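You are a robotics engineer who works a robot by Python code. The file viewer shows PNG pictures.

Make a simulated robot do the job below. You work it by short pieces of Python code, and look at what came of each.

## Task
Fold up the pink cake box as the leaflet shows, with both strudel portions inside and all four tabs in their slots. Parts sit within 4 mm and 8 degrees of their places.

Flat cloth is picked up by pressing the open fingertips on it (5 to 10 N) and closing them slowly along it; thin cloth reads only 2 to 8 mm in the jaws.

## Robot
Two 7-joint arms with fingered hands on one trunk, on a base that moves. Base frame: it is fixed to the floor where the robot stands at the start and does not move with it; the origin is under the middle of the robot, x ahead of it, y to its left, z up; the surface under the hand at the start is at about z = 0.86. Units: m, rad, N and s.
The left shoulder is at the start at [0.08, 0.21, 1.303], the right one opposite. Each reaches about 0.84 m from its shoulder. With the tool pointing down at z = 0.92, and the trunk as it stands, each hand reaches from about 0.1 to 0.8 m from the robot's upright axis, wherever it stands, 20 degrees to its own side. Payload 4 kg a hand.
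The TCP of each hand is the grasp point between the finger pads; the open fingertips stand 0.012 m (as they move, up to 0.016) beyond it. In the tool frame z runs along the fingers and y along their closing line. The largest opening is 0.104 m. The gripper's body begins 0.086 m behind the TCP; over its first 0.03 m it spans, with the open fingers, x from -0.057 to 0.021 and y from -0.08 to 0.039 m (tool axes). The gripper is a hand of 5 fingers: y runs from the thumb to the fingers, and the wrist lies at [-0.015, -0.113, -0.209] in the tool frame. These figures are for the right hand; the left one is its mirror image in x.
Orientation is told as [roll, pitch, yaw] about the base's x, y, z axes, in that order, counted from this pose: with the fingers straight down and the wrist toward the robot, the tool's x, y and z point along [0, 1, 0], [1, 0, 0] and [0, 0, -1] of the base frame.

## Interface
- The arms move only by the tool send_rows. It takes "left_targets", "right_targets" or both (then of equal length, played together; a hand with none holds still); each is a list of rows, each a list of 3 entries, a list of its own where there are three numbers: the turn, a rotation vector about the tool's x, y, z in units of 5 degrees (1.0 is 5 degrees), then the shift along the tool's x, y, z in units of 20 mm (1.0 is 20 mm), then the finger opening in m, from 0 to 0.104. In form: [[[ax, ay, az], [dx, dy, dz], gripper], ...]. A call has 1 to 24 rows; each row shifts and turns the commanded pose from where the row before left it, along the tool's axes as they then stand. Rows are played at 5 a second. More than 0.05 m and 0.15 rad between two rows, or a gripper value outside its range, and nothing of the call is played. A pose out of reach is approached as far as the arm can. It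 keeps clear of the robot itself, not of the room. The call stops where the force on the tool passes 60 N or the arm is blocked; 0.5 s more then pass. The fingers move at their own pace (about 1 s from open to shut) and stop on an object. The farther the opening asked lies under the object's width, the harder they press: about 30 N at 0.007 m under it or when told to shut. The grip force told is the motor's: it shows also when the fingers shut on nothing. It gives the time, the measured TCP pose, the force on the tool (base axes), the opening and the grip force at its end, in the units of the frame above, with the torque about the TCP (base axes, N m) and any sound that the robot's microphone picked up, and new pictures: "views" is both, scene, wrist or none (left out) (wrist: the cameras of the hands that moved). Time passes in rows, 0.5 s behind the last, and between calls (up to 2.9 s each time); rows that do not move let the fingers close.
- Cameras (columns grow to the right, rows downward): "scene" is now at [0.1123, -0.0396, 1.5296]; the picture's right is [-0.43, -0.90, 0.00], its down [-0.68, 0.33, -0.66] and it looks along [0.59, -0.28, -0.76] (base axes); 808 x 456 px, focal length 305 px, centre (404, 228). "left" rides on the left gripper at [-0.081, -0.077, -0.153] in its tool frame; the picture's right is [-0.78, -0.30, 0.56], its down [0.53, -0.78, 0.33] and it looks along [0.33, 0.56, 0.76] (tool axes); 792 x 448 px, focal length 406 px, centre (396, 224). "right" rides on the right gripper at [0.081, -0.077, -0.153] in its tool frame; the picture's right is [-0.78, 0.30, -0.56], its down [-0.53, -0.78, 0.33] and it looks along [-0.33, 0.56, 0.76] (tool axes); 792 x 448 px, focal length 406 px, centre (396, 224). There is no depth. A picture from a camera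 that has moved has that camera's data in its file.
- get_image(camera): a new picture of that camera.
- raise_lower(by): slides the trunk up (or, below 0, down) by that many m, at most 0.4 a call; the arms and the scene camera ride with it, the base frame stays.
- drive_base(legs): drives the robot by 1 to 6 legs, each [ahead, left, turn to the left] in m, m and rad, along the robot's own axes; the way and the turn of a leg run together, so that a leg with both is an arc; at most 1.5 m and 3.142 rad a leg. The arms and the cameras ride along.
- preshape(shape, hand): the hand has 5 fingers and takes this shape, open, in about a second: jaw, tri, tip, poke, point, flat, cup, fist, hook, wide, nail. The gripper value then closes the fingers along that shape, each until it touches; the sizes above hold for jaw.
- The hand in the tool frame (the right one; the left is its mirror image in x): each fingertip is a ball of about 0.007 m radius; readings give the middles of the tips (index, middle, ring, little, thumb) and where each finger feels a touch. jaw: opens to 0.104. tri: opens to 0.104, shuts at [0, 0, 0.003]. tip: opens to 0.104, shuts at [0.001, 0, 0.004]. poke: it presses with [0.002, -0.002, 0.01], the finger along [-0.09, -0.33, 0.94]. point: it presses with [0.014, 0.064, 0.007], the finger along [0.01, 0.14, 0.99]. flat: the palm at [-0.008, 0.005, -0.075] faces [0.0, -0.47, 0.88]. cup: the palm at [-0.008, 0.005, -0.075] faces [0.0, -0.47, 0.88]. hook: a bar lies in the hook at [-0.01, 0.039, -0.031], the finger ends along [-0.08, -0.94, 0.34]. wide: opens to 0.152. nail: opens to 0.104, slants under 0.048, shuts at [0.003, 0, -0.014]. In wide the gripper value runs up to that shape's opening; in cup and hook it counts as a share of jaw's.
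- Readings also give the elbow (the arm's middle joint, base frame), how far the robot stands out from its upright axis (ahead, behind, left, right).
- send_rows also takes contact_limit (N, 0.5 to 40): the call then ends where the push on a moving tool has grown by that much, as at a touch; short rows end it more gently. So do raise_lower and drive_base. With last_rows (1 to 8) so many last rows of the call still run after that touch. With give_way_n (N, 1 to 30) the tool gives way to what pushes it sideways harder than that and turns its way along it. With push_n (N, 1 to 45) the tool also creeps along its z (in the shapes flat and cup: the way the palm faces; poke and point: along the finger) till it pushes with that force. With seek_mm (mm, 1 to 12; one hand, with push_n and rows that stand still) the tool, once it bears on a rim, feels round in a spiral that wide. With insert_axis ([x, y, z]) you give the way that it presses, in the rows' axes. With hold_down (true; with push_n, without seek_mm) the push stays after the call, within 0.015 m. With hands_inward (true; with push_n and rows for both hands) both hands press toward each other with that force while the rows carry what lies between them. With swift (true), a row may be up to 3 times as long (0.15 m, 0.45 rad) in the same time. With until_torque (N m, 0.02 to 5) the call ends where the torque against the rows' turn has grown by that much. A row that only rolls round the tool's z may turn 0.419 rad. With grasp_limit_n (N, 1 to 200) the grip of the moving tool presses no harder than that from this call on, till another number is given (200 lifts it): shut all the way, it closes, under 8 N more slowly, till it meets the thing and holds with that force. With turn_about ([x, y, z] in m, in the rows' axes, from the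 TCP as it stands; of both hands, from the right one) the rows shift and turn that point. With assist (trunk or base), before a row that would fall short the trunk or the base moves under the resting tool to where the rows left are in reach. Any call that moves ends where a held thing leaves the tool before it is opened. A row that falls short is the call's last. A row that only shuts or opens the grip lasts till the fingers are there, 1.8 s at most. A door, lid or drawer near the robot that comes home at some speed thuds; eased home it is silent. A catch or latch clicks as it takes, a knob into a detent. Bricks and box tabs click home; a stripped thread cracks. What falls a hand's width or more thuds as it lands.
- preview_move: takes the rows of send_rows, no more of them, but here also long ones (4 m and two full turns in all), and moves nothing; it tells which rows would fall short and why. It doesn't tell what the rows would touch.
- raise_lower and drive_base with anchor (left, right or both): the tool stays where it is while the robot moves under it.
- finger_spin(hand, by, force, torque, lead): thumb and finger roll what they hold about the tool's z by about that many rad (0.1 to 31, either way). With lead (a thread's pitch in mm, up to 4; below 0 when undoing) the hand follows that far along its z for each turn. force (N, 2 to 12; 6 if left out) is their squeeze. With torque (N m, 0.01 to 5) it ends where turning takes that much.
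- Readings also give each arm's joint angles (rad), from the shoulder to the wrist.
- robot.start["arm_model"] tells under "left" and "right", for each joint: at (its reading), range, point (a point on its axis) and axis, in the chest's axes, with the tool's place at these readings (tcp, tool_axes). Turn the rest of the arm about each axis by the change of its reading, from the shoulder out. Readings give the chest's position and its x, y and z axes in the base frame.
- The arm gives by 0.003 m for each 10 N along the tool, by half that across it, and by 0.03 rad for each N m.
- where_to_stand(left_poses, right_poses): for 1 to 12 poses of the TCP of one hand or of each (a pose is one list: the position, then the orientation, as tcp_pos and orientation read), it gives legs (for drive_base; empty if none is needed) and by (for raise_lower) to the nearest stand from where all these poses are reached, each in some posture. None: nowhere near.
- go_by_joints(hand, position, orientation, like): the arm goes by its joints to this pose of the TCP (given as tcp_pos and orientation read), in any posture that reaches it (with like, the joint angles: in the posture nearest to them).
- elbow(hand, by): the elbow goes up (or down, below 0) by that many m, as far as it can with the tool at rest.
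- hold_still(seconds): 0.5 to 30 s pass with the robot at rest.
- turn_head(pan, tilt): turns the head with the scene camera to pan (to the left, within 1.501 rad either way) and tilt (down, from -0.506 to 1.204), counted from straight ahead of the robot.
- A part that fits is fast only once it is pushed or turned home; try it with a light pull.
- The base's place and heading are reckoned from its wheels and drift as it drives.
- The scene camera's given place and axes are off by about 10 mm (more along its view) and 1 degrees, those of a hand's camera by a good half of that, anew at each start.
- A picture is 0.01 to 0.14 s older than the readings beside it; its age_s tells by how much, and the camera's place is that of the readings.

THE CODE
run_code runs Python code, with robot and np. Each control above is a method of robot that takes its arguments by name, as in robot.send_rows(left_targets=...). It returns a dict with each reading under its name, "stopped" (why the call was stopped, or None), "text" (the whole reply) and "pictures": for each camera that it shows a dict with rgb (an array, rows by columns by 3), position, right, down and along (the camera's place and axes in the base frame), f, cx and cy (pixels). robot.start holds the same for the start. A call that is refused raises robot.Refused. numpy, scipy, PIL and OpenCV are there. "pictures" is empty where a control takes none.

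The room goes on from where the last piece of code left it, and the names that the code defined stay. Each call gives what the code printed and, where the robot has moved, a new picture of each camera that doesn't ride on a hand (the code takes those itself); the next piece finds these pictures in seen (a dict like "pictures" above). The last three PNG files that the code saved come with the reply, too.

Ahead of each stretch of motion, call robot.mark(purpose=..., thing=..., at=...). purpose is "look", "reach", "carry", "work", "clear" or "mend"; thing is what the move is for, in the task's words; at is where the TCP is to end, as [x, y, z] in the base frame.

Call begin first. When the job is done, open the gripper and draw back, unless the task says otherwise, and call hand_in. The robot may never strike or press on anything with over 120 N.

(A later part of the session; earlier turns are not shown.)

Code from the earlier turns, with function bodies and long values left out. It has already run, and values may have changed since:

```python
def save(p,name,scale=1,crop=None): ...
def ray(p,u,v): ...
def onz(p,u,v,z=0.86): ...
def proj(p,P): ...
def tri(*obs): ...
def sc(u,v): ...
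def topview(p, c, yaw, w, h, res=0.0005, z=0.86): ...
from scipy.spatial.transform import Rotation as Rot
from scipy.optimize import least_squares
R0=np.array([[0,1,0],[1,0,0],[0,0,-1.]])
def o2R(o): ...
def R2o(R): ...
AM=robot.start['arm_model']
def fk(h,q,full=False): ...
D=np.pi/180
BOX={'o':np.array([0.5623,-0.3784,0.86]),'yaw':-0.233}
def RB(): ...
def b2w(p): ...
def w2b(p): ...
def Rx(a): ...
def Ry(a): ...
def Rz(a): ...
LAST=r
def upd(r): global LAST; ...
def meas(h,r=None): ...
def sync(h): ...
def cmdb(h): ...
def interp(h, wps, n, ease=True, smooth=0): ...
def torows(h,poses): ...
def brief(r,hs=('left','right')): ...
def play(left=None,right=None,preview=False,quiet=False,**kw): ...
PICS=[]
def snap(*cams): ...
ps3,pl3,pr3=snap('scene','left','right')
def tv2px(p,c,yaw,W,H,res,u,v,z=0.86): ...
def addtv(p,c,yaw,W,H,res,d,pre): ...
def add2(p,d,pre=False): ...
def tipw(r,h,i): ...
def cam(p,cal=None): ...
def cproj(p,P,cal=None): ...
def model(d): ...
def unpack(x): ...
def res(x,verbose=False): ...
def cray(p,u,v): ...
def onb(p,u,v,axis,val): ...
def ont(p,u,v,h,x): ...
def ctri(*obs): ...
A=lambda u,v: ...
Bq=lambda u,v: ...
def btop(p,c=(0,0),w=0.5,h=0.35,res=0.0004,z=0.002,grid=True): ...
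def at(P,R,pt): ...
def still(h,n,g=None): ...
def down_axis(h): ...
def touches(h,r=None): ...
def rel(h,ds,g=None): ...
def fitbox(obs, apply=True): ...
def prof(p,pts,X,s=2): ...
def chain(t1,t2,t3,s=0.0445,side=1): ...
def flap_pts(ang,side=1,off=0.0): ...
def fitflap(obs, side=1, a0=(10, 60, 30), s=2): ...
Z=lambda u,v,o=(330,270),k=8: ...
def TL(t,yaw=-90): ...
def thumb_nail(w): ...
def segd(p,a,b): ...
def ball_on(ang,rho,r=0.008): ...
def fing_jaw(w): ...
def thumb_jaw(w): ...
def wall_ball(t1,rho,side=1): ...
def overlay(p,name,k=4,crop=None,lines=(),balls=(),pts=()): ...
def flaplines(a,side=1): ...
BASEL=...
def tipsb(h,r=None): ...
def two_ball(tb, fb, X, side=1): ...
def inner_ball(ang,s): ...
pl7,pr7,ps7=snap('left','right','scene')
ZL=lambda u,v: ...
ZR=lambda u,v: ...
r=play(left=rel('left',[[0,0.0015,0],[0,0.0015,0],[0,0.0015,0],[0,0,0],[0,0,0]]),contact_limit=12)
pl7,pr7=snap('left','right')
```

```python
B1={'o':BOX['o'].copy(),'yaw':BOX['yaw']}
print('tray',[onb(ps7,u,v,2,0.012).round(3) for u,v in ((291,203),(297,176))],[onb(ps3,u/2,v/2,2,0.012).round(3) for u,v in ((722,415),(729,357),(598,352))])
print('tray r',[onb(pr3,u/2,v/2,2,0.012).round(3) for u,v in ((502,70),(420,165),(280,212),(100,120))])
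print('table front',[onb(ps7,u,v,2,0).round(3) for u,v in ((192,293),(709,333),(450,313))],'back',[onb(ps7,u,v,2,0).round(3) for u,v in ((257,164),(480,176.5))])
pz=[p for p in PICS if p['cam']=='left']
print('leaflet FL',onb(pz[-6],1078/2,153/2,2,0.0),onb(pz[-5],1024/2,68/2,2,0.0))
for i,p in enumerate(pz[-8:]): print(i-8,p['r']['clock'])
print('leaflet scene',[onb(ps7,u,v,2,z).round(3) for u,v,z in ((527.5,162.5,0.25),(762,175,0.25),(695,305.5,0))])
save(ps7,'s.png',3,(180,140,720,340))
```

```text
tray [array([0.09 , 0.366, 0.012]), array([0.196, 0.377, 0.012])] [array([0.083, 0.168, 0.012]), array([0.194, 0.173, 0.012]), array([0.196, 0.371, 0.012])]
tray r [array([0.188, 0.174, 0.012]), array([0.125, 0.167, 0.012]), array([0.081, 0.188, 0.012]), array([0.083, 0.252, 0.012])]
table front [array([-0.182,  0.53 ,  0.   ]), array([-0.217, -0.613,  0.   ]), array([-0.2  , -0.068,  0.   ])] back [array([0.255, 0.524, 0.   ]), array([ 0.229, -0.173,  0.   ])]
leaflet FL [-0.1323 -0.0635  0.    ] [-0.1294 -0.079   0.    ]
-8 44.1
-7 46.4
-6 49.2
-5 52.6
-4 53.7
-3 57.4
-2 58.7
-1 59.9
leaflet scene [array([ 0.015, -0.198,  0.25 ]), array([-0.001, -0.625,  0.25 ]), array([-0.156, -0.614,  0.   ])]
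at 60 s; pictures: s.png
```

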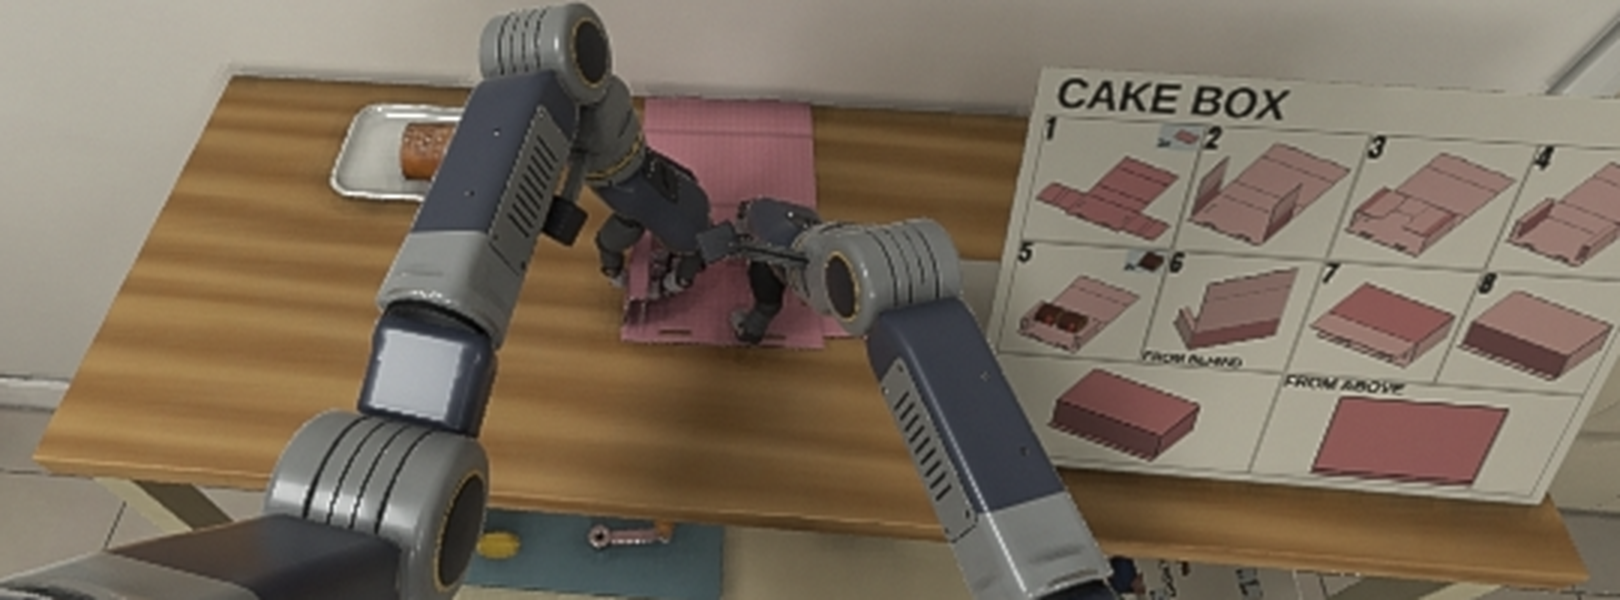

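```python
print(onb(pz[-7],1078/2,153/2,2,0.002),onb(pz[-6],1024/2,68/2,2,0.002),onb(pz[-8],1078/2,68/2,2,0.002))
def chestT(r=None):
    r=r or LAST;return np.array(r['chest position']),np.array(r['chest axes']).T
def fkw(h,q):
    o,C=chestT();P,R,pts=fk(h,q,True);return o+C@P,C@R,[o+C@x for x in pts]
for h in ('left','right'): print(fkw(h,LAST[h+'_joint angles'])[0],LAST[h+'_tcp_pos'])
def ik(h,Pw,Rw,q0,w=0.01):
    lo,hi=np.array(AM[h]['range']).T
    def f(q):
        P,R,_=fkw(h,q);return np.r_[(P-Pw)*10,Rot.from_matrix(R@Rw.T).as_rotvec(),w*(q-q0)]
    s=least_squares(f,np.clip(q0,lo+1e-3,hi-1e-3),bounds=(lo,hi));return s.x,np.linalg.norm(s.fun[:6])
def b1(P): return Rot.from_euler('z',B1['yaw']).as_matrix().T@(np.array(P)-B1['o'])
LA=np.array([-0.143,-0.187,0.0]);LB=np.array([0.015,-0.197,0.25]);LC=np.array([-0.156,-0.614,0])
def leaf_d(Pw):
    P=b1(Pw);e1=LB-LA;e2=LC-LA
    st=np.clip(np.linalg.lstsq(np.array([e1,e2]).T,P-LA,rcond=None)[0],0,1);return np.linalg.norm(P-LA-st[0]*e1-st[1]*e2)
# spheres on the right hand (tool frame): centre, radius
SPH=[([0,-0.055,-0.025],0.012),([0,-0.05,-0.055],0.016),([0,-0.045,-0.09],0.028),([-0.04,0.0,-0.09],0.025),([0,0.02,-0.09],0.022),([-0.045,0.035,-0.04],0.014),([0,0.055,-0.04],0.012),([-0.015,-0.035,-0.125],0.04),([-0.015,-0.07,-0.153],0.042),([-0.015,-0.113,-0.209],0.065),([0.081,-0.077,-0.153],0.033)]
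def spheres(h,Pw,Rw,q=None):
    m=np.array([-1,1,1]) if h=='left' else np.ones(3)
    S=[(Pw+Rw@(np.array(c)*m),r) for c,r in SPH]
    if q is not None:
        pts=fkw(h,q)[2]
        S+=[(pts[5]+(pts[3]-pts[5])*u,0.055) for u in (0.25,0.5,0.75,1)]
    return S
def TR_(t,psi=0,yaw=90): return Rx(-t)@Ry(-psi)@Rz(yaw)@R0
def TLs(t,psi=0,yaw=-90): return Rx(t)@Ry(-psi)@Rz(yaw)@R0
print(TR_(-10,15)[:,2],TR_(-10,15)[:,1])
for dx,dy,dpsi,psi in ((-0.07,0.09,-15,0),(-0.07,0.085,-10,10),(-0.07,0.07,0,25),(-0.075,0.10,-20,0),(-0.08,0.09,-12,8)):
    Rn=Rz(dpsi);to=lambda P:b2w(np.array([dx,dy,0])+Rn@np.array(P));print('---',dx,dy,dpsi,psi,'lid corners',[(np.array([dx,dy,0])+Rn@np.array(P))[:2].round(3) for P in ((0.236,0.084,0),(0.236,-0.084,0),(0.13,0.084,0),(-0.04,-0.19,0))])
    ql=np.array(LAST['left_joint angles']);Pl=to([-0.008,0.075,0.01]);Rl=RB()@Rn@TL(5);ql,e=ik('left',Pl,Rl,ql);print('L',ql.round(2),round(e,3));SL_=spheres('left',Pl,Rl,ql)
    q=np.array([0.0,0.7,-0.2,1.0,-0.6,-1.7,1.7])
    for nm,P,t in (('entry',[-0.028,-0.163,0.003],-10),('pinch',[-0.028,-0.117,0.03],55),('raise',[-0.009,-0.105,0.028],-27),('tuck',[-0.009,-0.072,0.022],15)):
        Pw=to(P);Rw=RB()@Rn@TR_(t,psi);q,e=ik('right',Pw,Rw,q);S=spheres('right',Pw,Rw,q)
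        print(nm,q.round(2),round(e,3),'leaf',round(min(leaf_d(c)-r for c,r in S),3),'other',round(min(np.linalg.norm(c-c2)-r-r2 for c,r in S for c2,r2 in SL_),3))
```

```text
[-0.1485 -0.1934  0.002 ] [-0.1474 -0.1887  0.002 ] [-0.1486 -0.1917  0.002 ]
[ 0.5597 -0.3329  0.8821] [0.5606, -0.3345, 0.8808]
[ 0.5416 -0.416   0.8625] [0.5433, -0.4191, 0.8614]
[ 0.2588  0.1677 -0.9513] [0.     0.9848 0.1736]
--- -0.07 0.09 -15 0 lid corners [array([0.18, 0.11]), array([ 0.136, -0.052]), array([0.077, 0.137]), array([-0.158, -0.083])]
L [ 0.02  0.63  0.05  1.01  0.51 -1.82 -1.85] 0.0
entry [ 0.15  0.06 -0.11  1.6   0.8  -1.44 -1.32] 0.001 leaf 0.046 other 0.11
pinch [-0.38  0.73 -0.48  0.97  0.16 -1.91 -0.52] 0.0 leaf 0.155 other 0.022
raise [ 0.03  0.12 -0.    1.45  1.1  -1.33 -1.44] 0.0 leaf 0.021 other 0.077
tuck [-0.23  0.46 -0.25  1.35  0.38 -1.53 -0.76] 0.0 leaf 0.122 other 0.001
--- -0.07 0.085 -10 10 lid corners [array([0.177, 0.127]), array([ 0.148, -0.039]), array([0.073, 0.145]), array([-0.142, -0.095])]
L [-0.    0.58  0.08  1.08  0.51 -1.8  -1.76] 0.0
entry [ 0.15  0.03 -0.09  1.63  0.79 -1.38 -1.5 ] 0.001 leaf 0.048 other 0.111
pinch [-0.38  0.63 -0.5   1.12  0.01 -1.87 -0.71] 0.0 leaf 0.145 other 0.03
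raise [ 0.05  0.09 -0.01  1.49  1.11 -1.27 -1.59] 0.0 leaf 0.029 other 0.077
tuck [-0.23  0.39 -0.27  1.45  0.3  -1.46 -0.91] 0.0 leaf 0.133 other 0.003
--- -0.07 0.07 0 25 lid corners [array([0.166, 0.154]), array([ 0.166, -0.014]), array([0.06 , 0.154]), array([-0.11, -0.12])]
L [-0.05  0.48  0.11  1.23  0.51 -1.74 -1.58] 0.0
entry [ 0.19  0.03 -0.04  1.59  0.88 -1.34 -1.88] 0.001 leaf 0.022 other 0.113
pinch [-0.32  0.42 -0.52  1.39 -0.23 -1.71 -1.08] 0.0 leaf 0.119 other 0.034
raise [ 0.11  0.08 -0.01  1.45  1.18 -1.27 -1.9 ] 0.0 leaf 0.02 other 0.075
tuck [-0.19  0.25 -0.26  1.58  0.26 -1.31 -1.27] 0.0 leaf 0.126 other 0.008
--- -0.075 0.1 -20 0 lid corners [array([0.175, 0.098]), array([ 0.118, -0.06 ]), array([0.076, 0.134]), array([-0.178, -0.065])]
L [ 0.04  0.67  0.03  0.95  0.5  -1.85 -1.94] 0.0
entry [ 0.07 -0.04 -0.09  1.7   0.75 -1.33 -1.21] 0.001 leaf 0.074 other 0.11
pinch [-0.43  0.73 -0.43  0.95  0.16 -1.92 -0.42] 0.0 leaf 0.173 other 0.022
raise [-0.02  0.02 -0.01  1.55  1.08 -1.19 -1.37] 0.0 leaf 0.047 other 0.077
tuck [-0.28  0.44 -0.24  1.39  0.33 -1.51 -0.64] 0.0 leaf 0.14 other 0.001
--- -0.08 0.09 -12 8 lid corners [array([0.168, 0.123]), array([ 0.133, -0.041]), array([0.065, 0.145]), array([-0.159, -0.088])]
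L [ 0.01  0.57  0.07  1.1   0.51 -1.83 -1.8 ] 0.0
entry [ 0.11 -0.01 -0.07  1.68  0.78 -1.37 -1.44] 0.001 leaf 0.058 other 0.111
pinch [-0.41  0.63 -0.48  1.11  0.02 -1.9  -0.64] 0.0 leaf 0.154 other 0.028
raise [ 0.03  0.05 -0.01  1.53  1.1  -1.25 -1.54] 0.0 leaf 0.041 other 0.077
tuck [-0.26  0.38 -0.26  1.47  0.29 -1.48 -0.84] 0.0 leaf 0.141 other 0.002
at 60 s; pictures: none, as the robot has not moved
```

```python
sync('right');sync('left')
DX=np.array([-0.08,0.09,0]);Rn=Rz(-12)
pL,RLn=cmdb('left')
robot.mark(purpose="clear",thing="cake box floor",at=b2w(cmdb('right')[0]+[0,0,0.03]).tolist())
pR,RRn=cmdb('right')
RE=TR_(-10,8)
pRe=DX+Rn@at([-0.027,-0.2,0.04],RE,thumb_nail(0.05))
Rp=interp('right',[(pR+[-0.004,-0.004,0.035],RRn,0.055),(pR+[-0.07,-0.03,0.055],Rz(38)@Rx(14)@R0,0.05),(pRe,Rn@RE,0.05)],18,smooth=2)
Lp=still('left',2)+interp('left',[(DX+Rn@pL+[0,0,0.001],Rn@RLn,0.013)],14)
Lp+= [Lp[-1]]*2
q=np.array(LAST['right_joint angles']);ql=np.array(LAST['left_joint angles'])
for (a_,A_,_),(b_,B_,_) in list(zip(Rp,Lp))[::2]:
    q,e=ik('right',b2w(a_),RB()@A_,q);S=spheres('right',b2w(a_),RB()@A_,q);ql,e2=ik('left',b2w(b_),RB()@B_,ql);SL_=spheres('left',b2w(b_),RB()@B_,ql)
    print(round(min(leaf_d(c)-r for c,r in S),3),round(min(np.linalg.norm(c-c2)-r-r2 for c,r in S for c2,r2 in SL_),3),end=' | ')
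play(Lp,Rp,preview=True)
```

```text
0.06 0.032 | 0.064 0.04 | 0.059 0.048 | 0.054 0.053 | 0.053 0.06 | 0.057 0.072 | 0.062 0.086 | 0.067 0.099 | 0.064 0.108 | every row is in reach
left fingertips at the last pose, as now bent (base frame): [[0.515, -0.234, 0.875], [0.53, -0.242, 0.874], [0.543, -0.253, 0.877], [0.556, -0.26, 0.89], [0.532, -0.213, 0.883]]
right fingertips at the last pose, as now bent (base frame): [[0.408, -0.4, 0.903], [0.39, -0.441, 0.934], [0.4, -0.452, 0.944], [0.408, -0.459, 0.952], [0.375, -0.459, 0.893]]
at 60 s; pictures: scene
```

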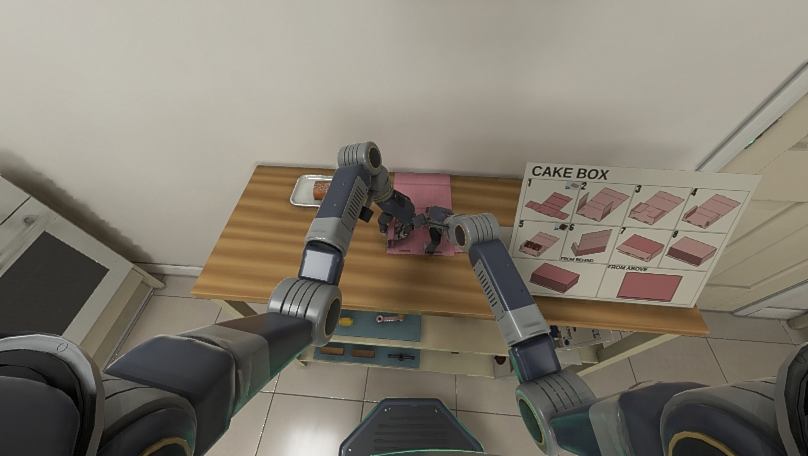

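```python
Lp=still('left',2)+interp('left',[(DX+Rn@pL+[0,0,0.0015],Rn@RLn,0.013)],14);Lp+=[Lp[-1]]*2
robot.mark(purpose="carry",thing="cake box, clear of the leaflet",at=b2w(Lp[-1][0]).tolist())
r=play(Lp,Rp)
BOX['o']=b2w(DX);BOX['yaw']+=-12*D;brief(r);print(touches('left'))
pl9,pr9,ps9=snap('left','right','scene')
overlay(pl9,'l.png',2,None,flaplines((90,90,90))+flaplines((0,0,0),-1)+BASEL);overlay(pr9,'r.png',2,None,flaplines((90,90,90))+flaplines((0,0,0),-1)+BASEL);save(ps9,'s.png',4,(260,150,600,340))
```

```text
t 63.9 stopped: None
left tcp [-0.0721  0.1681  0.0209] rpy [   0.2292   15.4699 -101.8008] F [1.2666 1.0029 0.3   ] w 0.0147 gf 6.3
   index [-0.0806  0.1581  0.0143] thumb [-0.0702  0.1819  0.0212] q [-0.023, 0.538, -0.012, 1.236, 0.387, -1.833, -1.7]
right tcp [-0.1412 -0.0651  0.0265] rpy [-8.2506 -9.8549 77.9934] F [-0.7097 -0.4199 -0.2   ] w 0.0501 gf 0.1
   index [-0.1381 -0.0356  0.0441] thumb [-0.1512 -0.0979  0.0335] q [0.159, -0.014, -0.122, 1.759, 0.764, -1.419, -1.381]
  > left_touch: [[-0.0068, 0.008, 0.004], [0.0106, 0.0069, 0.0052], -, -, [-0.0014, -0.0093, 0.0014]]
  > left joints allow a turn about the tool's z of: [1.92, -4.538]
  > right joints allow a turn about the tool's z of: [3.491, -3.84]
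  > heard: click
t 63.9 stopped: None
left tcp [-0.0085  0.078   0.0209] rpy [  0.2292  15.4699 -89.8008] F [1.0304 1.2443 0.3   ] w 0.0147 gf 6.3
   index [-0.0148  0.0665  0.0143] thumb [-0.0096  0.0919  0.0212] q [-0.023, 0.538, -0.012, 1.236, 0.387, -1.833, -1.7]
right tcp [-0.0276 -0.1644  0.0265] rpy [-8.2506 -9.8549 89.9934] F [-0.6069 -0.5583 -0.2   ] w 0.0501 gf 0.1
   index [-0.0307 -0.1349  0.0441] thumb [-0.0306 -0.1985  0.0335] q [0.159, -0.014, -0.122, 1.759, 0.764, -1.419, -1.381]
  > left_touch: [[-0.0068, 0.008, 0.004], [0.0106, 0.0069, 0.0052], -, -, [-0.0014, -0.0093, 0.0014]]
  > left joints allow a turn about the tool's z of: [1.92, -4.538]
  > right joints allow a turn about the tool's z of: [3.491, -3.84]
  > heard: click
([[-0.0068, 0.008, 0.004], [0.0106, 0.0069, 0.0052], None, None, [-0.0014, -0.0093, 0.0014]], [array([-0.0153,  0.0713,  0.0149]), array([0.0021, 0.0728, 0.0141]), None, None, array([-0.01  ,  0.0873,  0.022 ])])
at 64 s; pictures: scene, l.png, r.png, s.png
```

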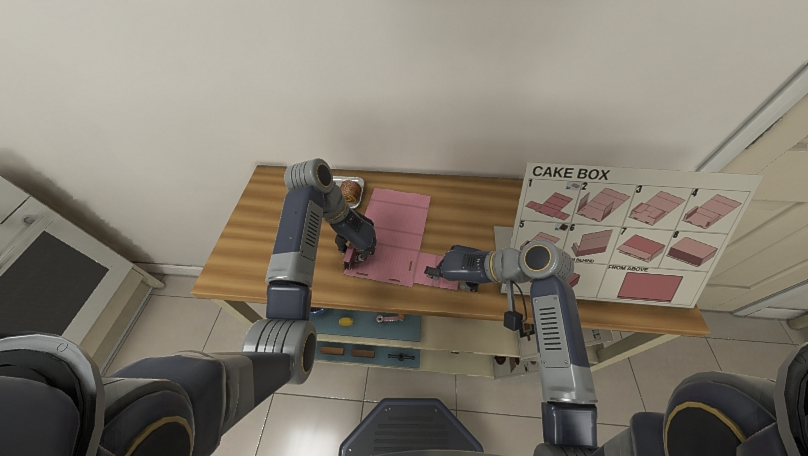

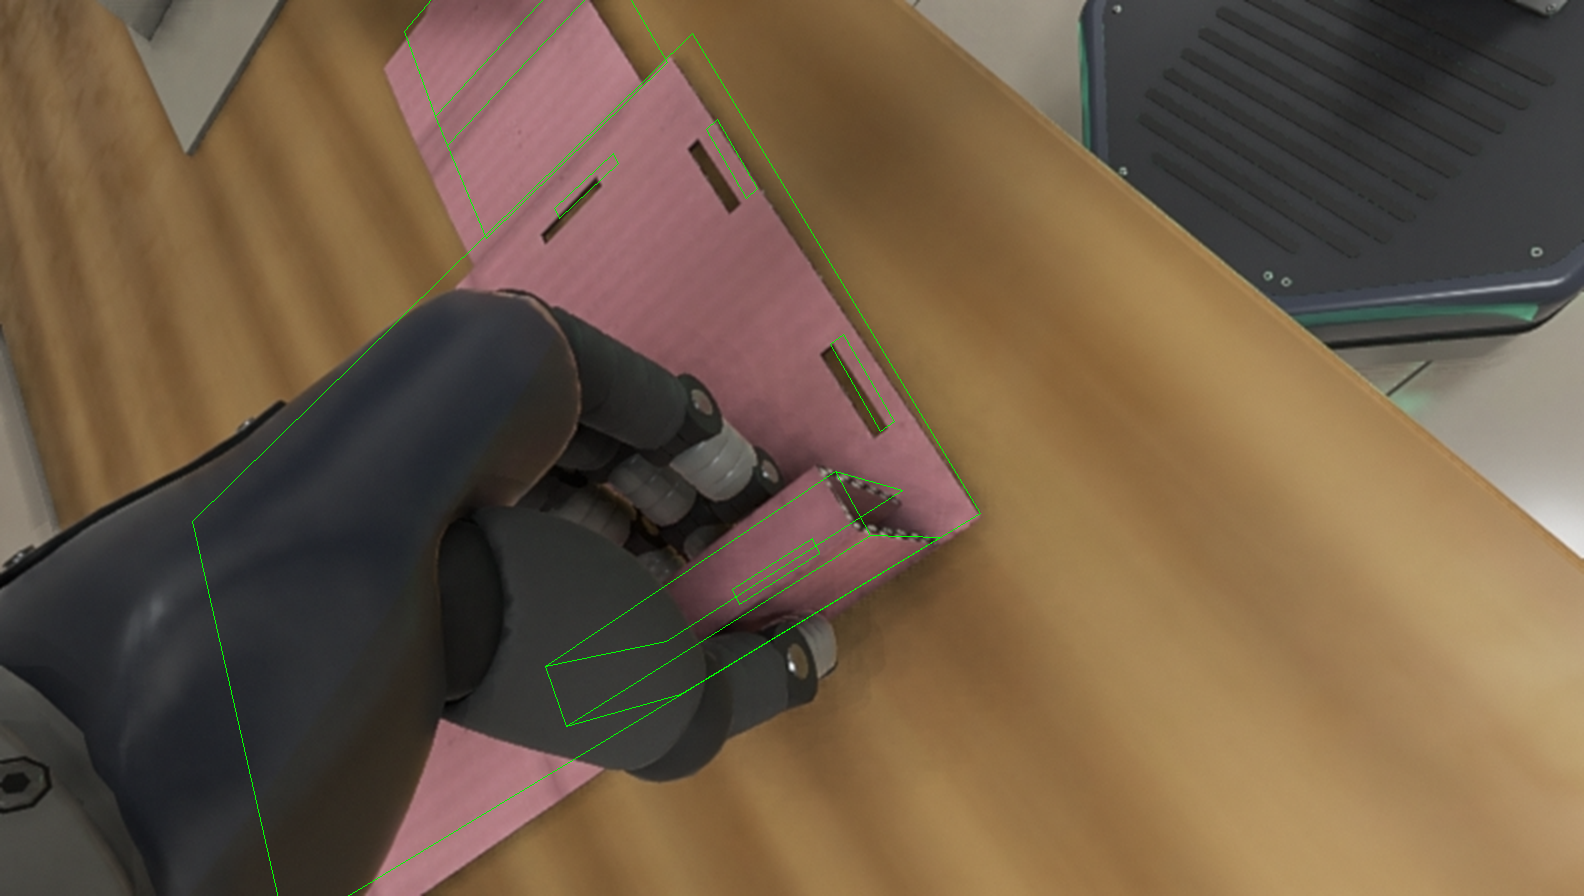

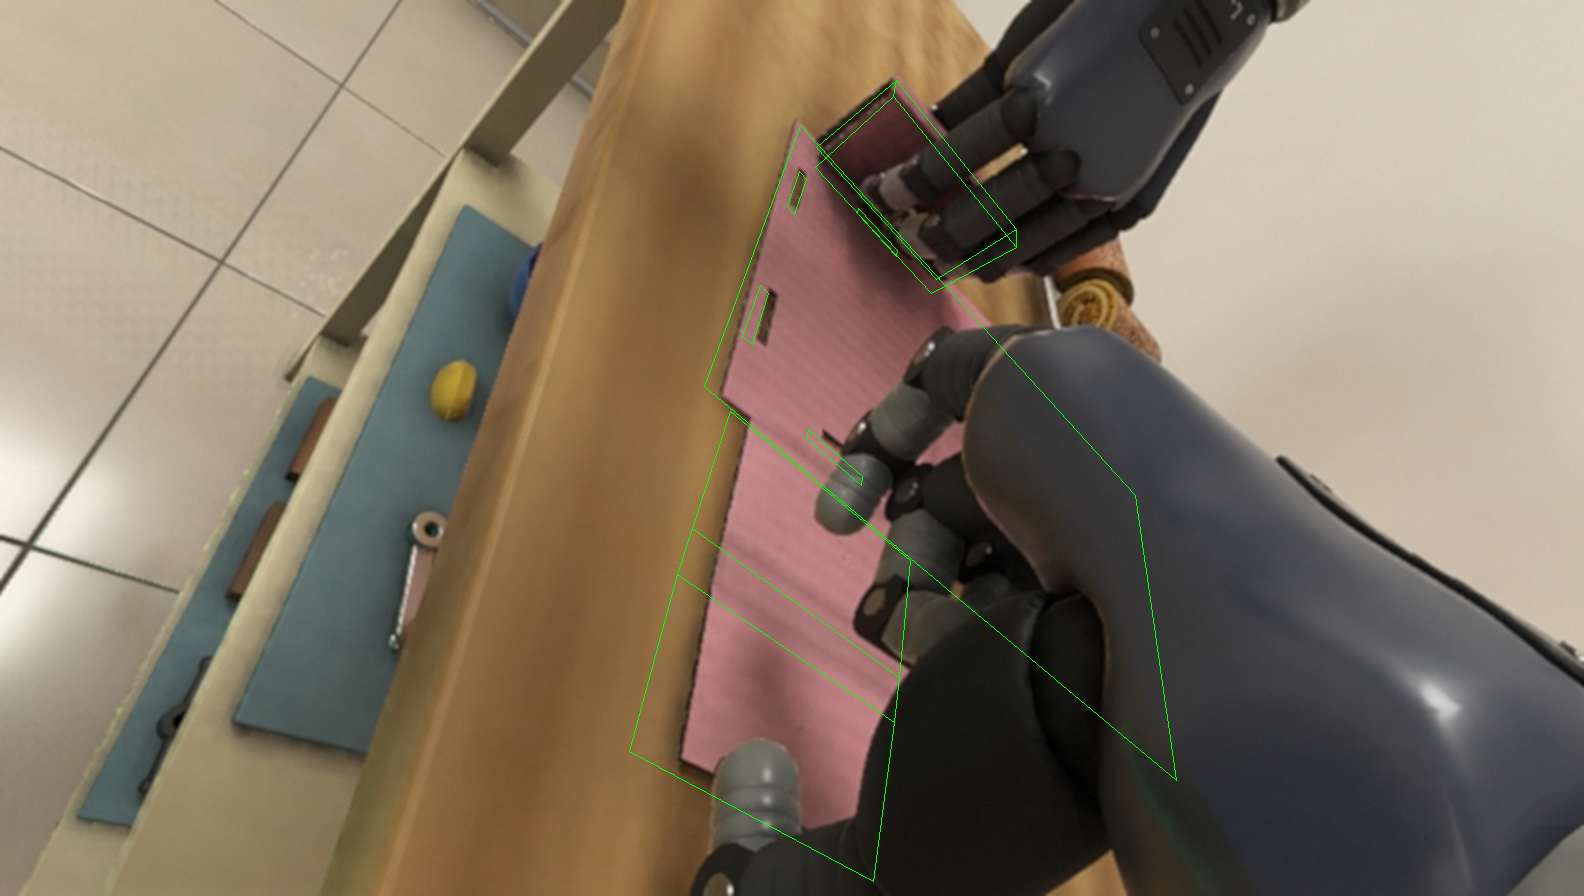

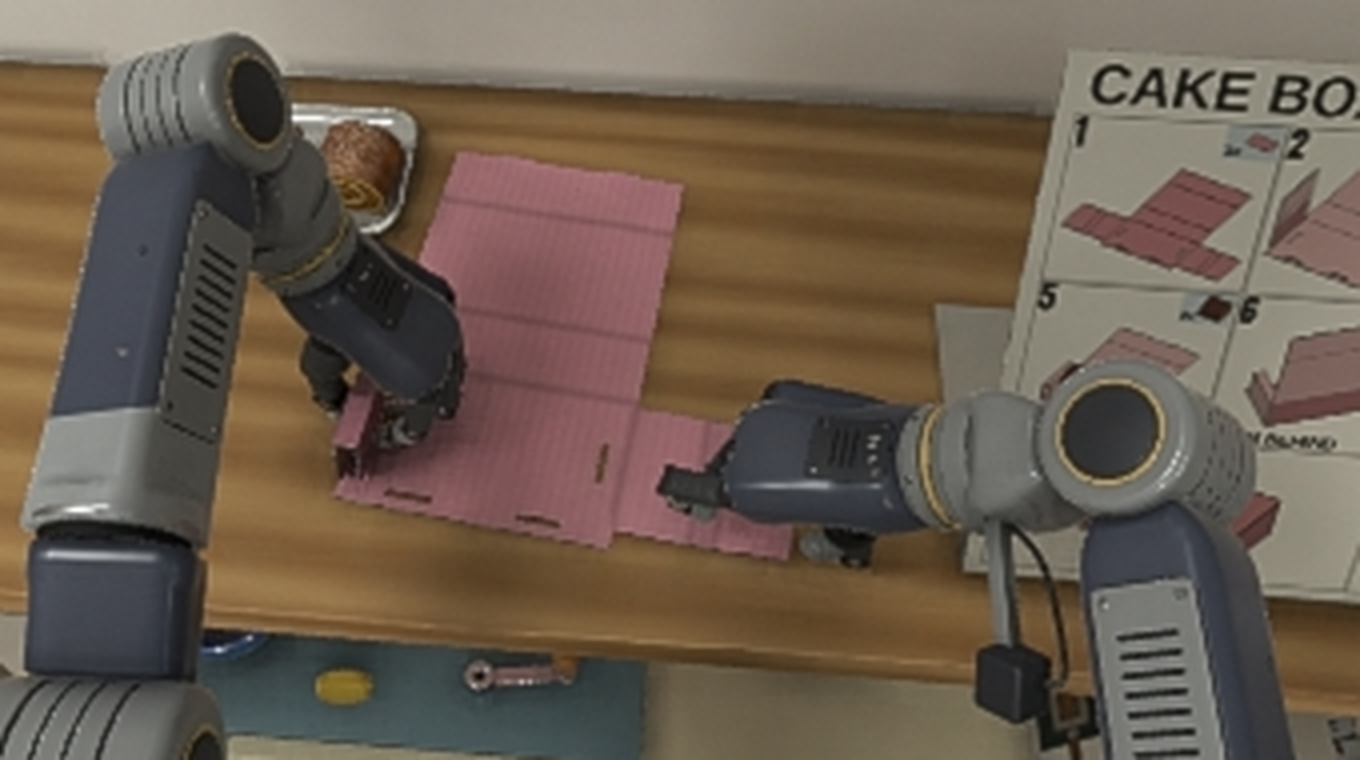

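```python
fitbox([(pl9,'FL',979,520),(pl9,'FR',671,57),(pl9,'SFL',857,391),(pl9,'SFR',714,176),(pl9,'SR',571,210),(pl9,'REB',384,68),(pl9,'RRF',641,84),(pl9,'RRB',473,260),(pr9,'FR',722,397),(pr9,'FL',798,120),(pr9,'RRF',749,420),(pr9,'REF',682,759),(pr9,'SFR',766,317),(ps9,'TL',2*(260+458/4),2*(150+153/4)),(ps9,'TR',2*(260+683/4),2*(150+186/4)),(ps9,'FR',2*(260+608/4),2*(150+547/4)),(ps9,'REF',2*(260+785/4),2*(150+558/4))])
sync('left');sync('right');brief(LAST)
RHL=TL(6)
pH=at([-0.008,0.0565,0.002+0.0095+0.002],RHL,[0,0.0195,0.004])
p,R=cmdb('left')
Lp=[(p,R,0.02),(p+[0,0,0.001],R,0.026)]+interp('left',[(pH,RHL,0.026)],4)[1:]
Lp=[(x[0],x[1],g) for x,g in zip(Lp,(0.02,0.026,0.026,0.026,0.026))]
RE=TR_(-10,8)
pRe=at([-0.026,-(0.1875+0.0095),0.0135],RE,thumb_nail(0.05))
Rp=interp('right',[(pRe,RE,0.05)],5)
robot.mark(purpose="reach",thing="box floor and right side flap",at=b2w(pRe).tolist())
r=play(Lp,Rp)
robot.mark(purpose="work",thing="hold the cake box floor down",at=b2w(pH-[0,0,0.003]).tolist())
r=play(left=still('left',6),push_n=15,hold_down=True,insert_axis=down_axis('left'))
print(touches('left'))
pl9,pr9=snap('left','right')
overlay(pl9,'l.png',2,None,flaplines((90,90,90))+flaplines((0,0,0),-1)+BASEL);overlay(pr9,'r.png',2,None,flaplines((90,90,90))+flaplines((0,0,0),-1)+BASEL)
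```

```text
shift [0.0041 0.004  0.    ] dyaw 2.7403709107986423 res [ 1.8 -0.9  2.  -0.6  0.3  0.7  2.5  0.5  1.7  0.1  1.3 -1.5  3.9 -0.4
  0.9  2.8  1.8  1.5  1.6  2.4  2.1  0.9 -0.3  2.4  2.1  2.7  0.8 -1.
  1.1 -0.5 -0.1  0.3  0.6  0.7]
t 63.9 stopped: None
left tcp [-0.009   0.0745  0.0209] rpy [  0.2292  15.4699 -92.5412] F [1.0887 1.1936 0.3   ] w 0.0147 gf 6.3
   index [-0.0158  0.0634  0.0143] thumb [-0.0094  0.0885  0.0212] q [-0.023, 0.538, -0.012, 1.236, 0.387, -1.833, -1.7]
right tcp [-0.0397 -0.1667  0.0265] rpy [-8.2506 -9.8549 87.253 ] F [-0.6329 -0.5286 -0.2   ] w 0.0501 gf 0.1
   index [-0.0414 -0.1371  0.0441] thumb [-0.0443 -0.2007  0.0335] q [0.159, -0.014, -0.122, 1.759, 0.764, -1.419, -1.381]
  > left_touch: [[-0.0068, 0.008, 0.004], [0.0106, 0.0069, 0.0052], -, -, [-0.0014, -0.0093, 0.0014]]
  > left joints allow a turn about the tool's z of: [1.92, -4.538]
  > right joints allow a turn about the tool's z of: [3.491, -3.84]
  > heard: click
t 65.3 stopped: None
left tcp [-0.0071  0.0759  0.0208] rpy [ -0.1146   6.3598 -90.0774] F [1.8351 0.1107 0.2   ] w 0.026 gf 0.1
   index [-0.0134  0.0564  0.0145] thumb [-0.0073  0.0958  0.0203] q [0.017, 0.557, 0.061, 1.166, 0.503, -1.843, -1.737]
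right tcp [-0.0244 -0.1595  0.0082] rpy [ -7.9068 -10.1414  89.8886] F [-0.6679  0.2322 -0.6   ] w 0.0501 gf 0.0
   index [-0.0274 -0.13    0.026 ] thumb [-0.0274 -0.1936  0.015 ] q [0.155, 0.056, -0.124, 1.63, 0.796, -1.41, -1.449]
  > left joints allow a turn about the tool's z of: [1.745, -4.712]
  > right joints allow a turn about the tool's z of: [2.967, -3.491]
t 67.0 stopped: None
left tcp [-0.0095  0.0732  0.0152] rpy [ -0.0573   5.6723 -90.0774] F [-1.7973 -0.6479 16.8   ] w 0.0268 gf 0.1
   index [-0.0155  0.0557  0.0087] thumb [-0.0089  0.0942  0.0141] q [0.021, 0.559, 0.061, 1.141, 0.51, -1.827, -1.747]
right tcp [-0.0247 -0.1615  0.0077] rpy [ -8.0214 -10.1414  89.8886] F [0.0057 0.4472 0.    ] w 0.0501 gf 0.0
   index [-0.0277 -0.132   0.0255] thumb [-0.0276 -0.1956  0.0145] q [0.155, 0.059, -0.124, 1.625, 0.796, -1.408, -1.449]
  > left_mean force: [-1.56, -0.6, 13.03]
  > left_still pressing with: 15
  > left_touch: [[-0.0094, 0.0196, 0.0119], [0.0064, 0.0188, 0.0115], -, -, -]
  > right_mean force: [-0.23, -0.01, -0.16]
  > left joints allow a turn about the tool's z of: [1.745, -4.712]
([[-0.0094, 0.0196, 0.0119], [0.0064, 0.0188, 0.0115], None, None, None], [array([-0.0189,  0.0549,  0.0014]), array([-0.0031,  0.0556,  0.0019]), None, None, None])
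at 67 s; pictures: scene, l.png, r.png
```

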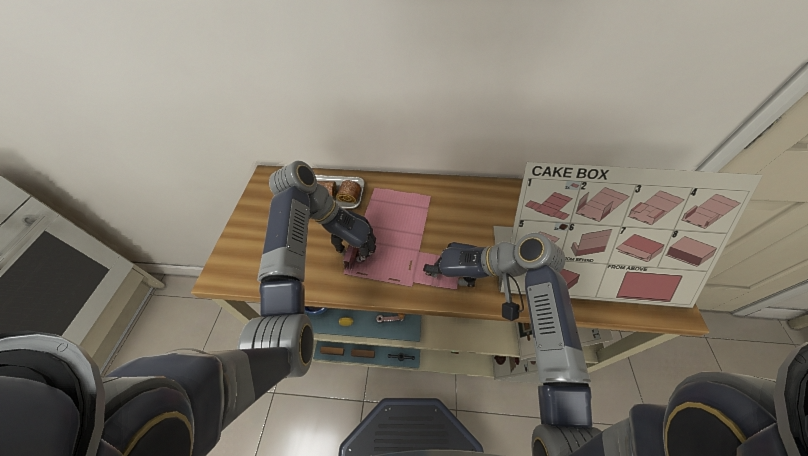

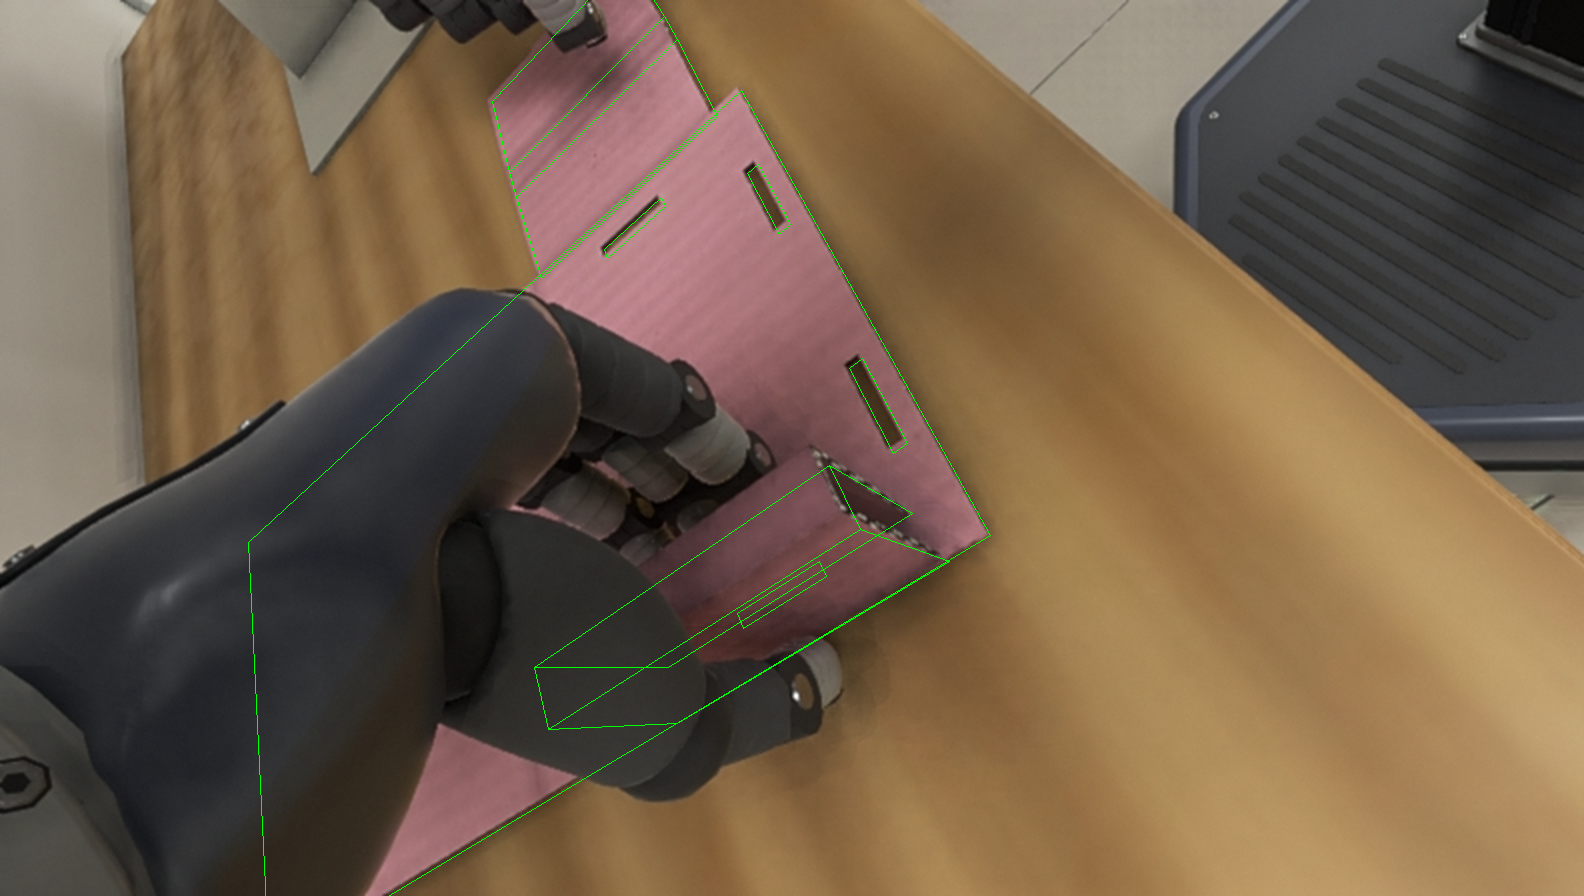

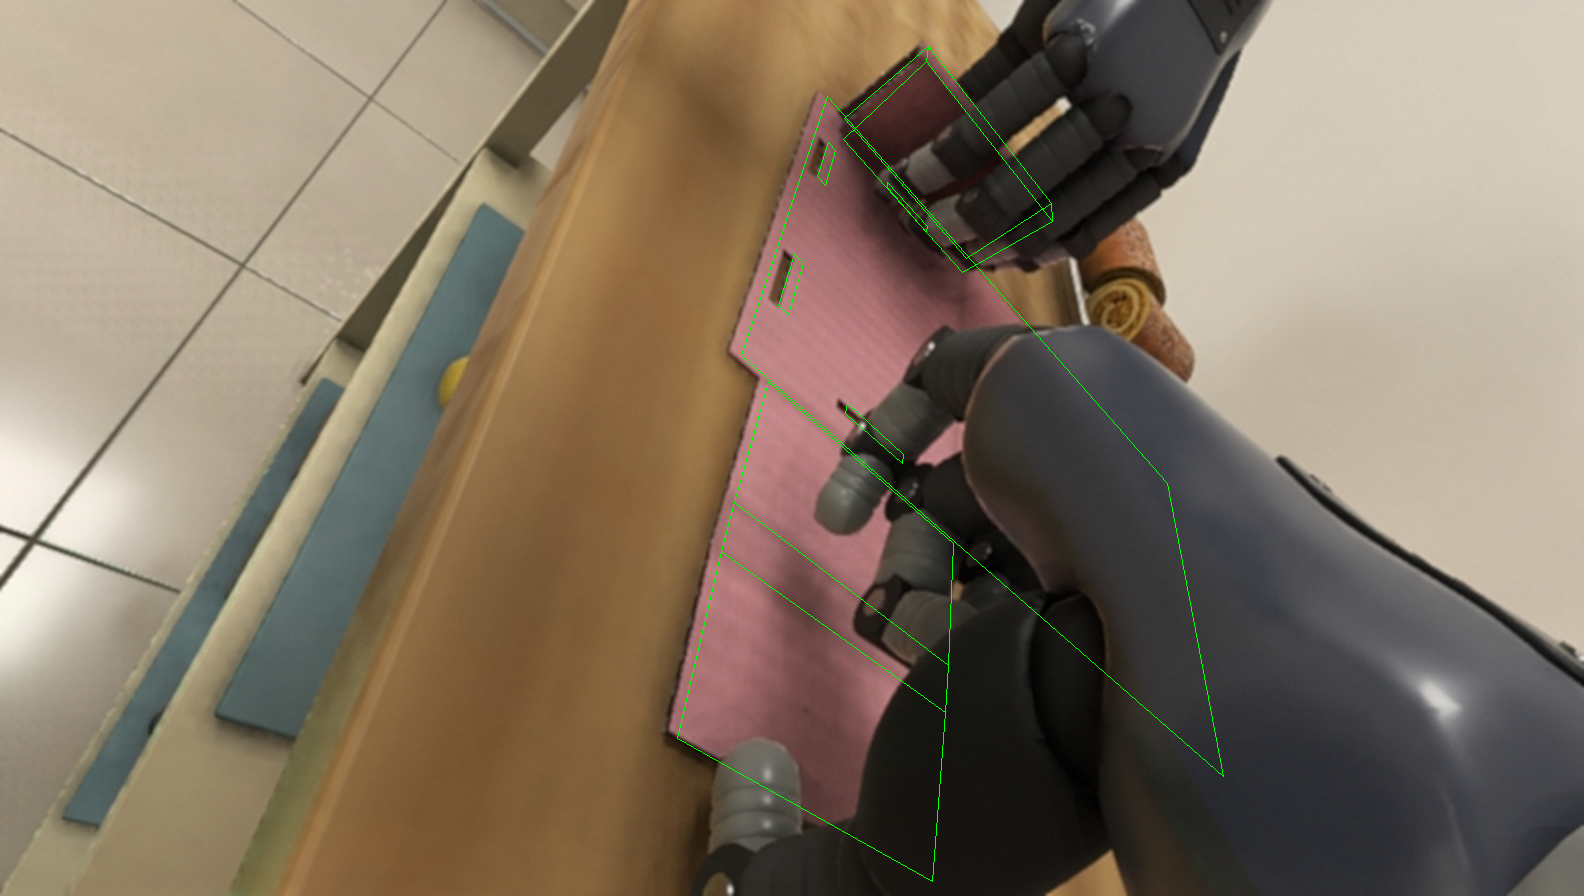

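```python
aL=fitflap([(pl9,[('FL',988,535),('LRF',945,560),('SFL',876,404),('FR',738,89),('c2f',851,514),('c3f',815,455),('ef',909,512)])],a0=(90,90,90))
print('edge',onb(pr9,671/2,729/2,2,0.002),onb(pr9,730/2,350/2,2,0.002))
sync('right')
robot.mark(purpose="work",thing="right side flap",at=b2w(cmdb('right')[0]+[0,0.003,-0.007]).tolist())
r=play(right=rel('right',[[0,-0.002,-0.0015],[0,0,-0.0015]]+[[0,0,0]]*4),push_n=2,insert_axis=down_axis('right'))
print(touches('right'))
pr9=snap('right');save(pr9,'r.png',8,(310,320,450,440));print(onb(pr9,671/2,729/2,2,0.002))
```

```text
angles [ 93.8  80.2 100.1] +- [0.5 2.6 2.8] cost 5.6 shifts [array([ 0.0004, -0.0003,  0.0004])]
[[0.084, 0.001], [0.081, 0.0454], [0.0664, 0.0469], [0.0696, 0.0025]]
edge [-0.0435 -0.1871  0.002 ] [-0.0586 -0.0857  0.002 ]
t 68.7 stopped: None
left tcp [-0.007   0.0746  0.0157] rpy [ -0.0573   5.6723 -90.192 ] F [-1.1443  1.4458 14.5   ] w 0.027 gf 0.0
   index [-0.0132  0.0556  0.0099] thumb [-0.0063  0.0956  0.0146] q [0.021, 0.56, 0.061, 1.14, 0.51, -1.829, -1.749]
right tcp [-0.0248 -0.1628  0.0018] rpy [ -7.9068 -10.1414  89.8886] F [ 0.3079 -0.4065  0.3   ] w 0.0501 gf 0.0
   index [-0.0278 -0.1333  0.0196] thumb [-0.0278 -0.1969  0.0086] q [0.157, 0.054, -0.12, 1.606, 0.799, -1.396, -1.471]
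  > left_mean force: [-1.26, 0.97, 14.65]
  > left_still pressing with: 15
  > left_touch: [[-0.0098, 0.0199, 0.0125], [0.0083, 0.0183, 0.0122], -, -, -]
  > right_mean force: [0.16, -0.1, -0.01]
  > right joints allow a turn about the tool's z of: [2.967, -3.491]
(None, None)
[-0.0477 -0.1935  0.002 ]
at 69 s; pictures: scene, r.png
```

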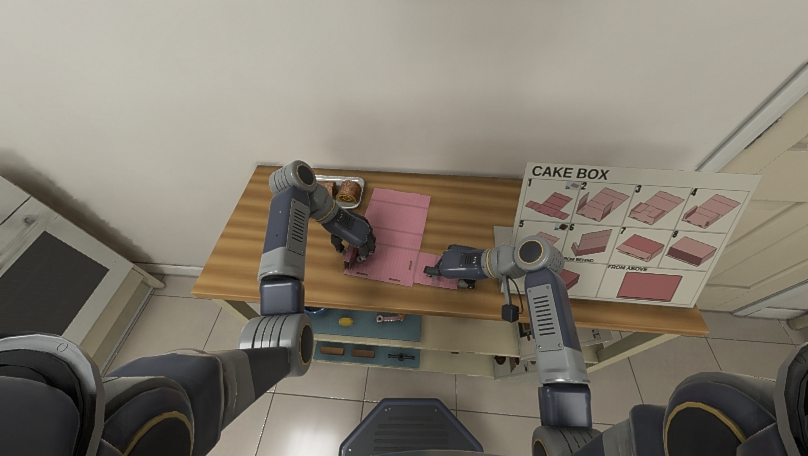

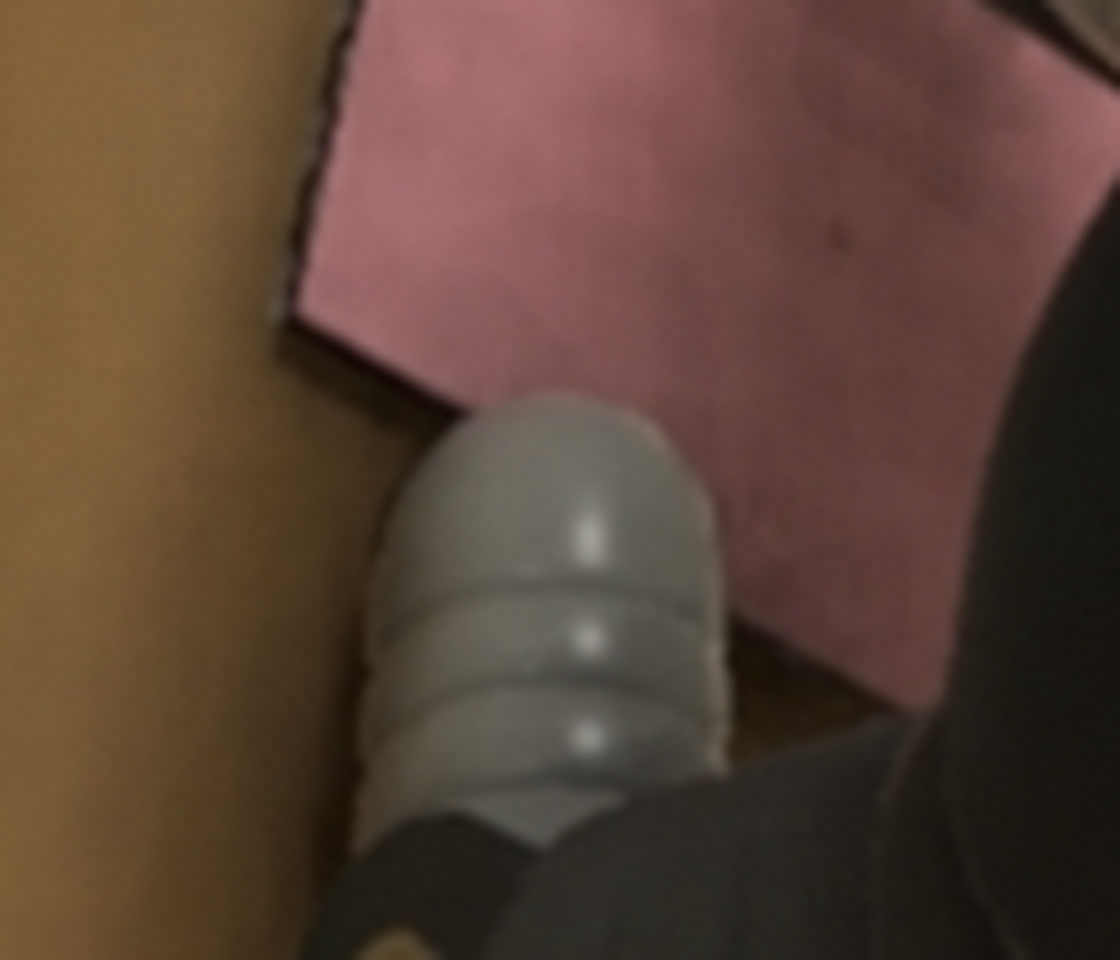

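```python
print(onb(pr9,310+297/8,320+313/8,2,0.002))
r=play(right=rel('right',[[0,0,-0.0005],[0,0,0],[0,0,0]]+[[0,0.0012,0]]*4+[[0,0,0]]*2),push_n=2,insert_axis=down_axis('right'))
print(touches('right'))
pr9=snap('right');save(pr9,'r.png',8,(310,320,450,440))
```

```text
[-0.0434 -0.1894  0.002 ]
t 70.8 stopped: None
left tcp [-0.0067  0.0752  0.0161] rpy [ -0.0573   5.6723 -90.0774] F [-0.6914  1.8873 16.2   ] w 0.0262 gf 0.0
   index [-0.0128  0.0562  0.0103] thumb [-0.0061  0.0962  0.015 ] q [0.023, 0.562, 0.061, 1.138, 0.508, -1.829, -1.749]
right tcp [-0.0246 -0.1598  0.0018] rpy [-7.9641 -9.9695 89.6594] F [-0.5715 -2.7209  1.2   ] w 0.0502 gf 0.1
   index [-0.0275 -0.1303  0.0195] thumb [-0.0265 -0.1955  0.0088] q [0.15, 0.056, -0.127, 1.604, 0.794, -1.386, -1.459]
  > left_mean force: [0.13, 1.46, 14.83]
  > left_still pressing with: 15
  > left_touch: [[-0.0099, 0.0216, 0.0123], -, -, -, -]
  > right_mean force: [-1.45, -1.91, 2.5]
  > right_touch: [-, -, -, -, [-0.0006, -0.0311, -0.0047]]
  > right joints allow a turn about the tool's z of: [2.967, -3.491]
([None, None, None, None, [-0.0006, -0.0311, -0.0047]], [None, None, None, None, array([-0.0249, -0.1912,  0.0011])])
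at 71 s; pictures: scene, r.png
```

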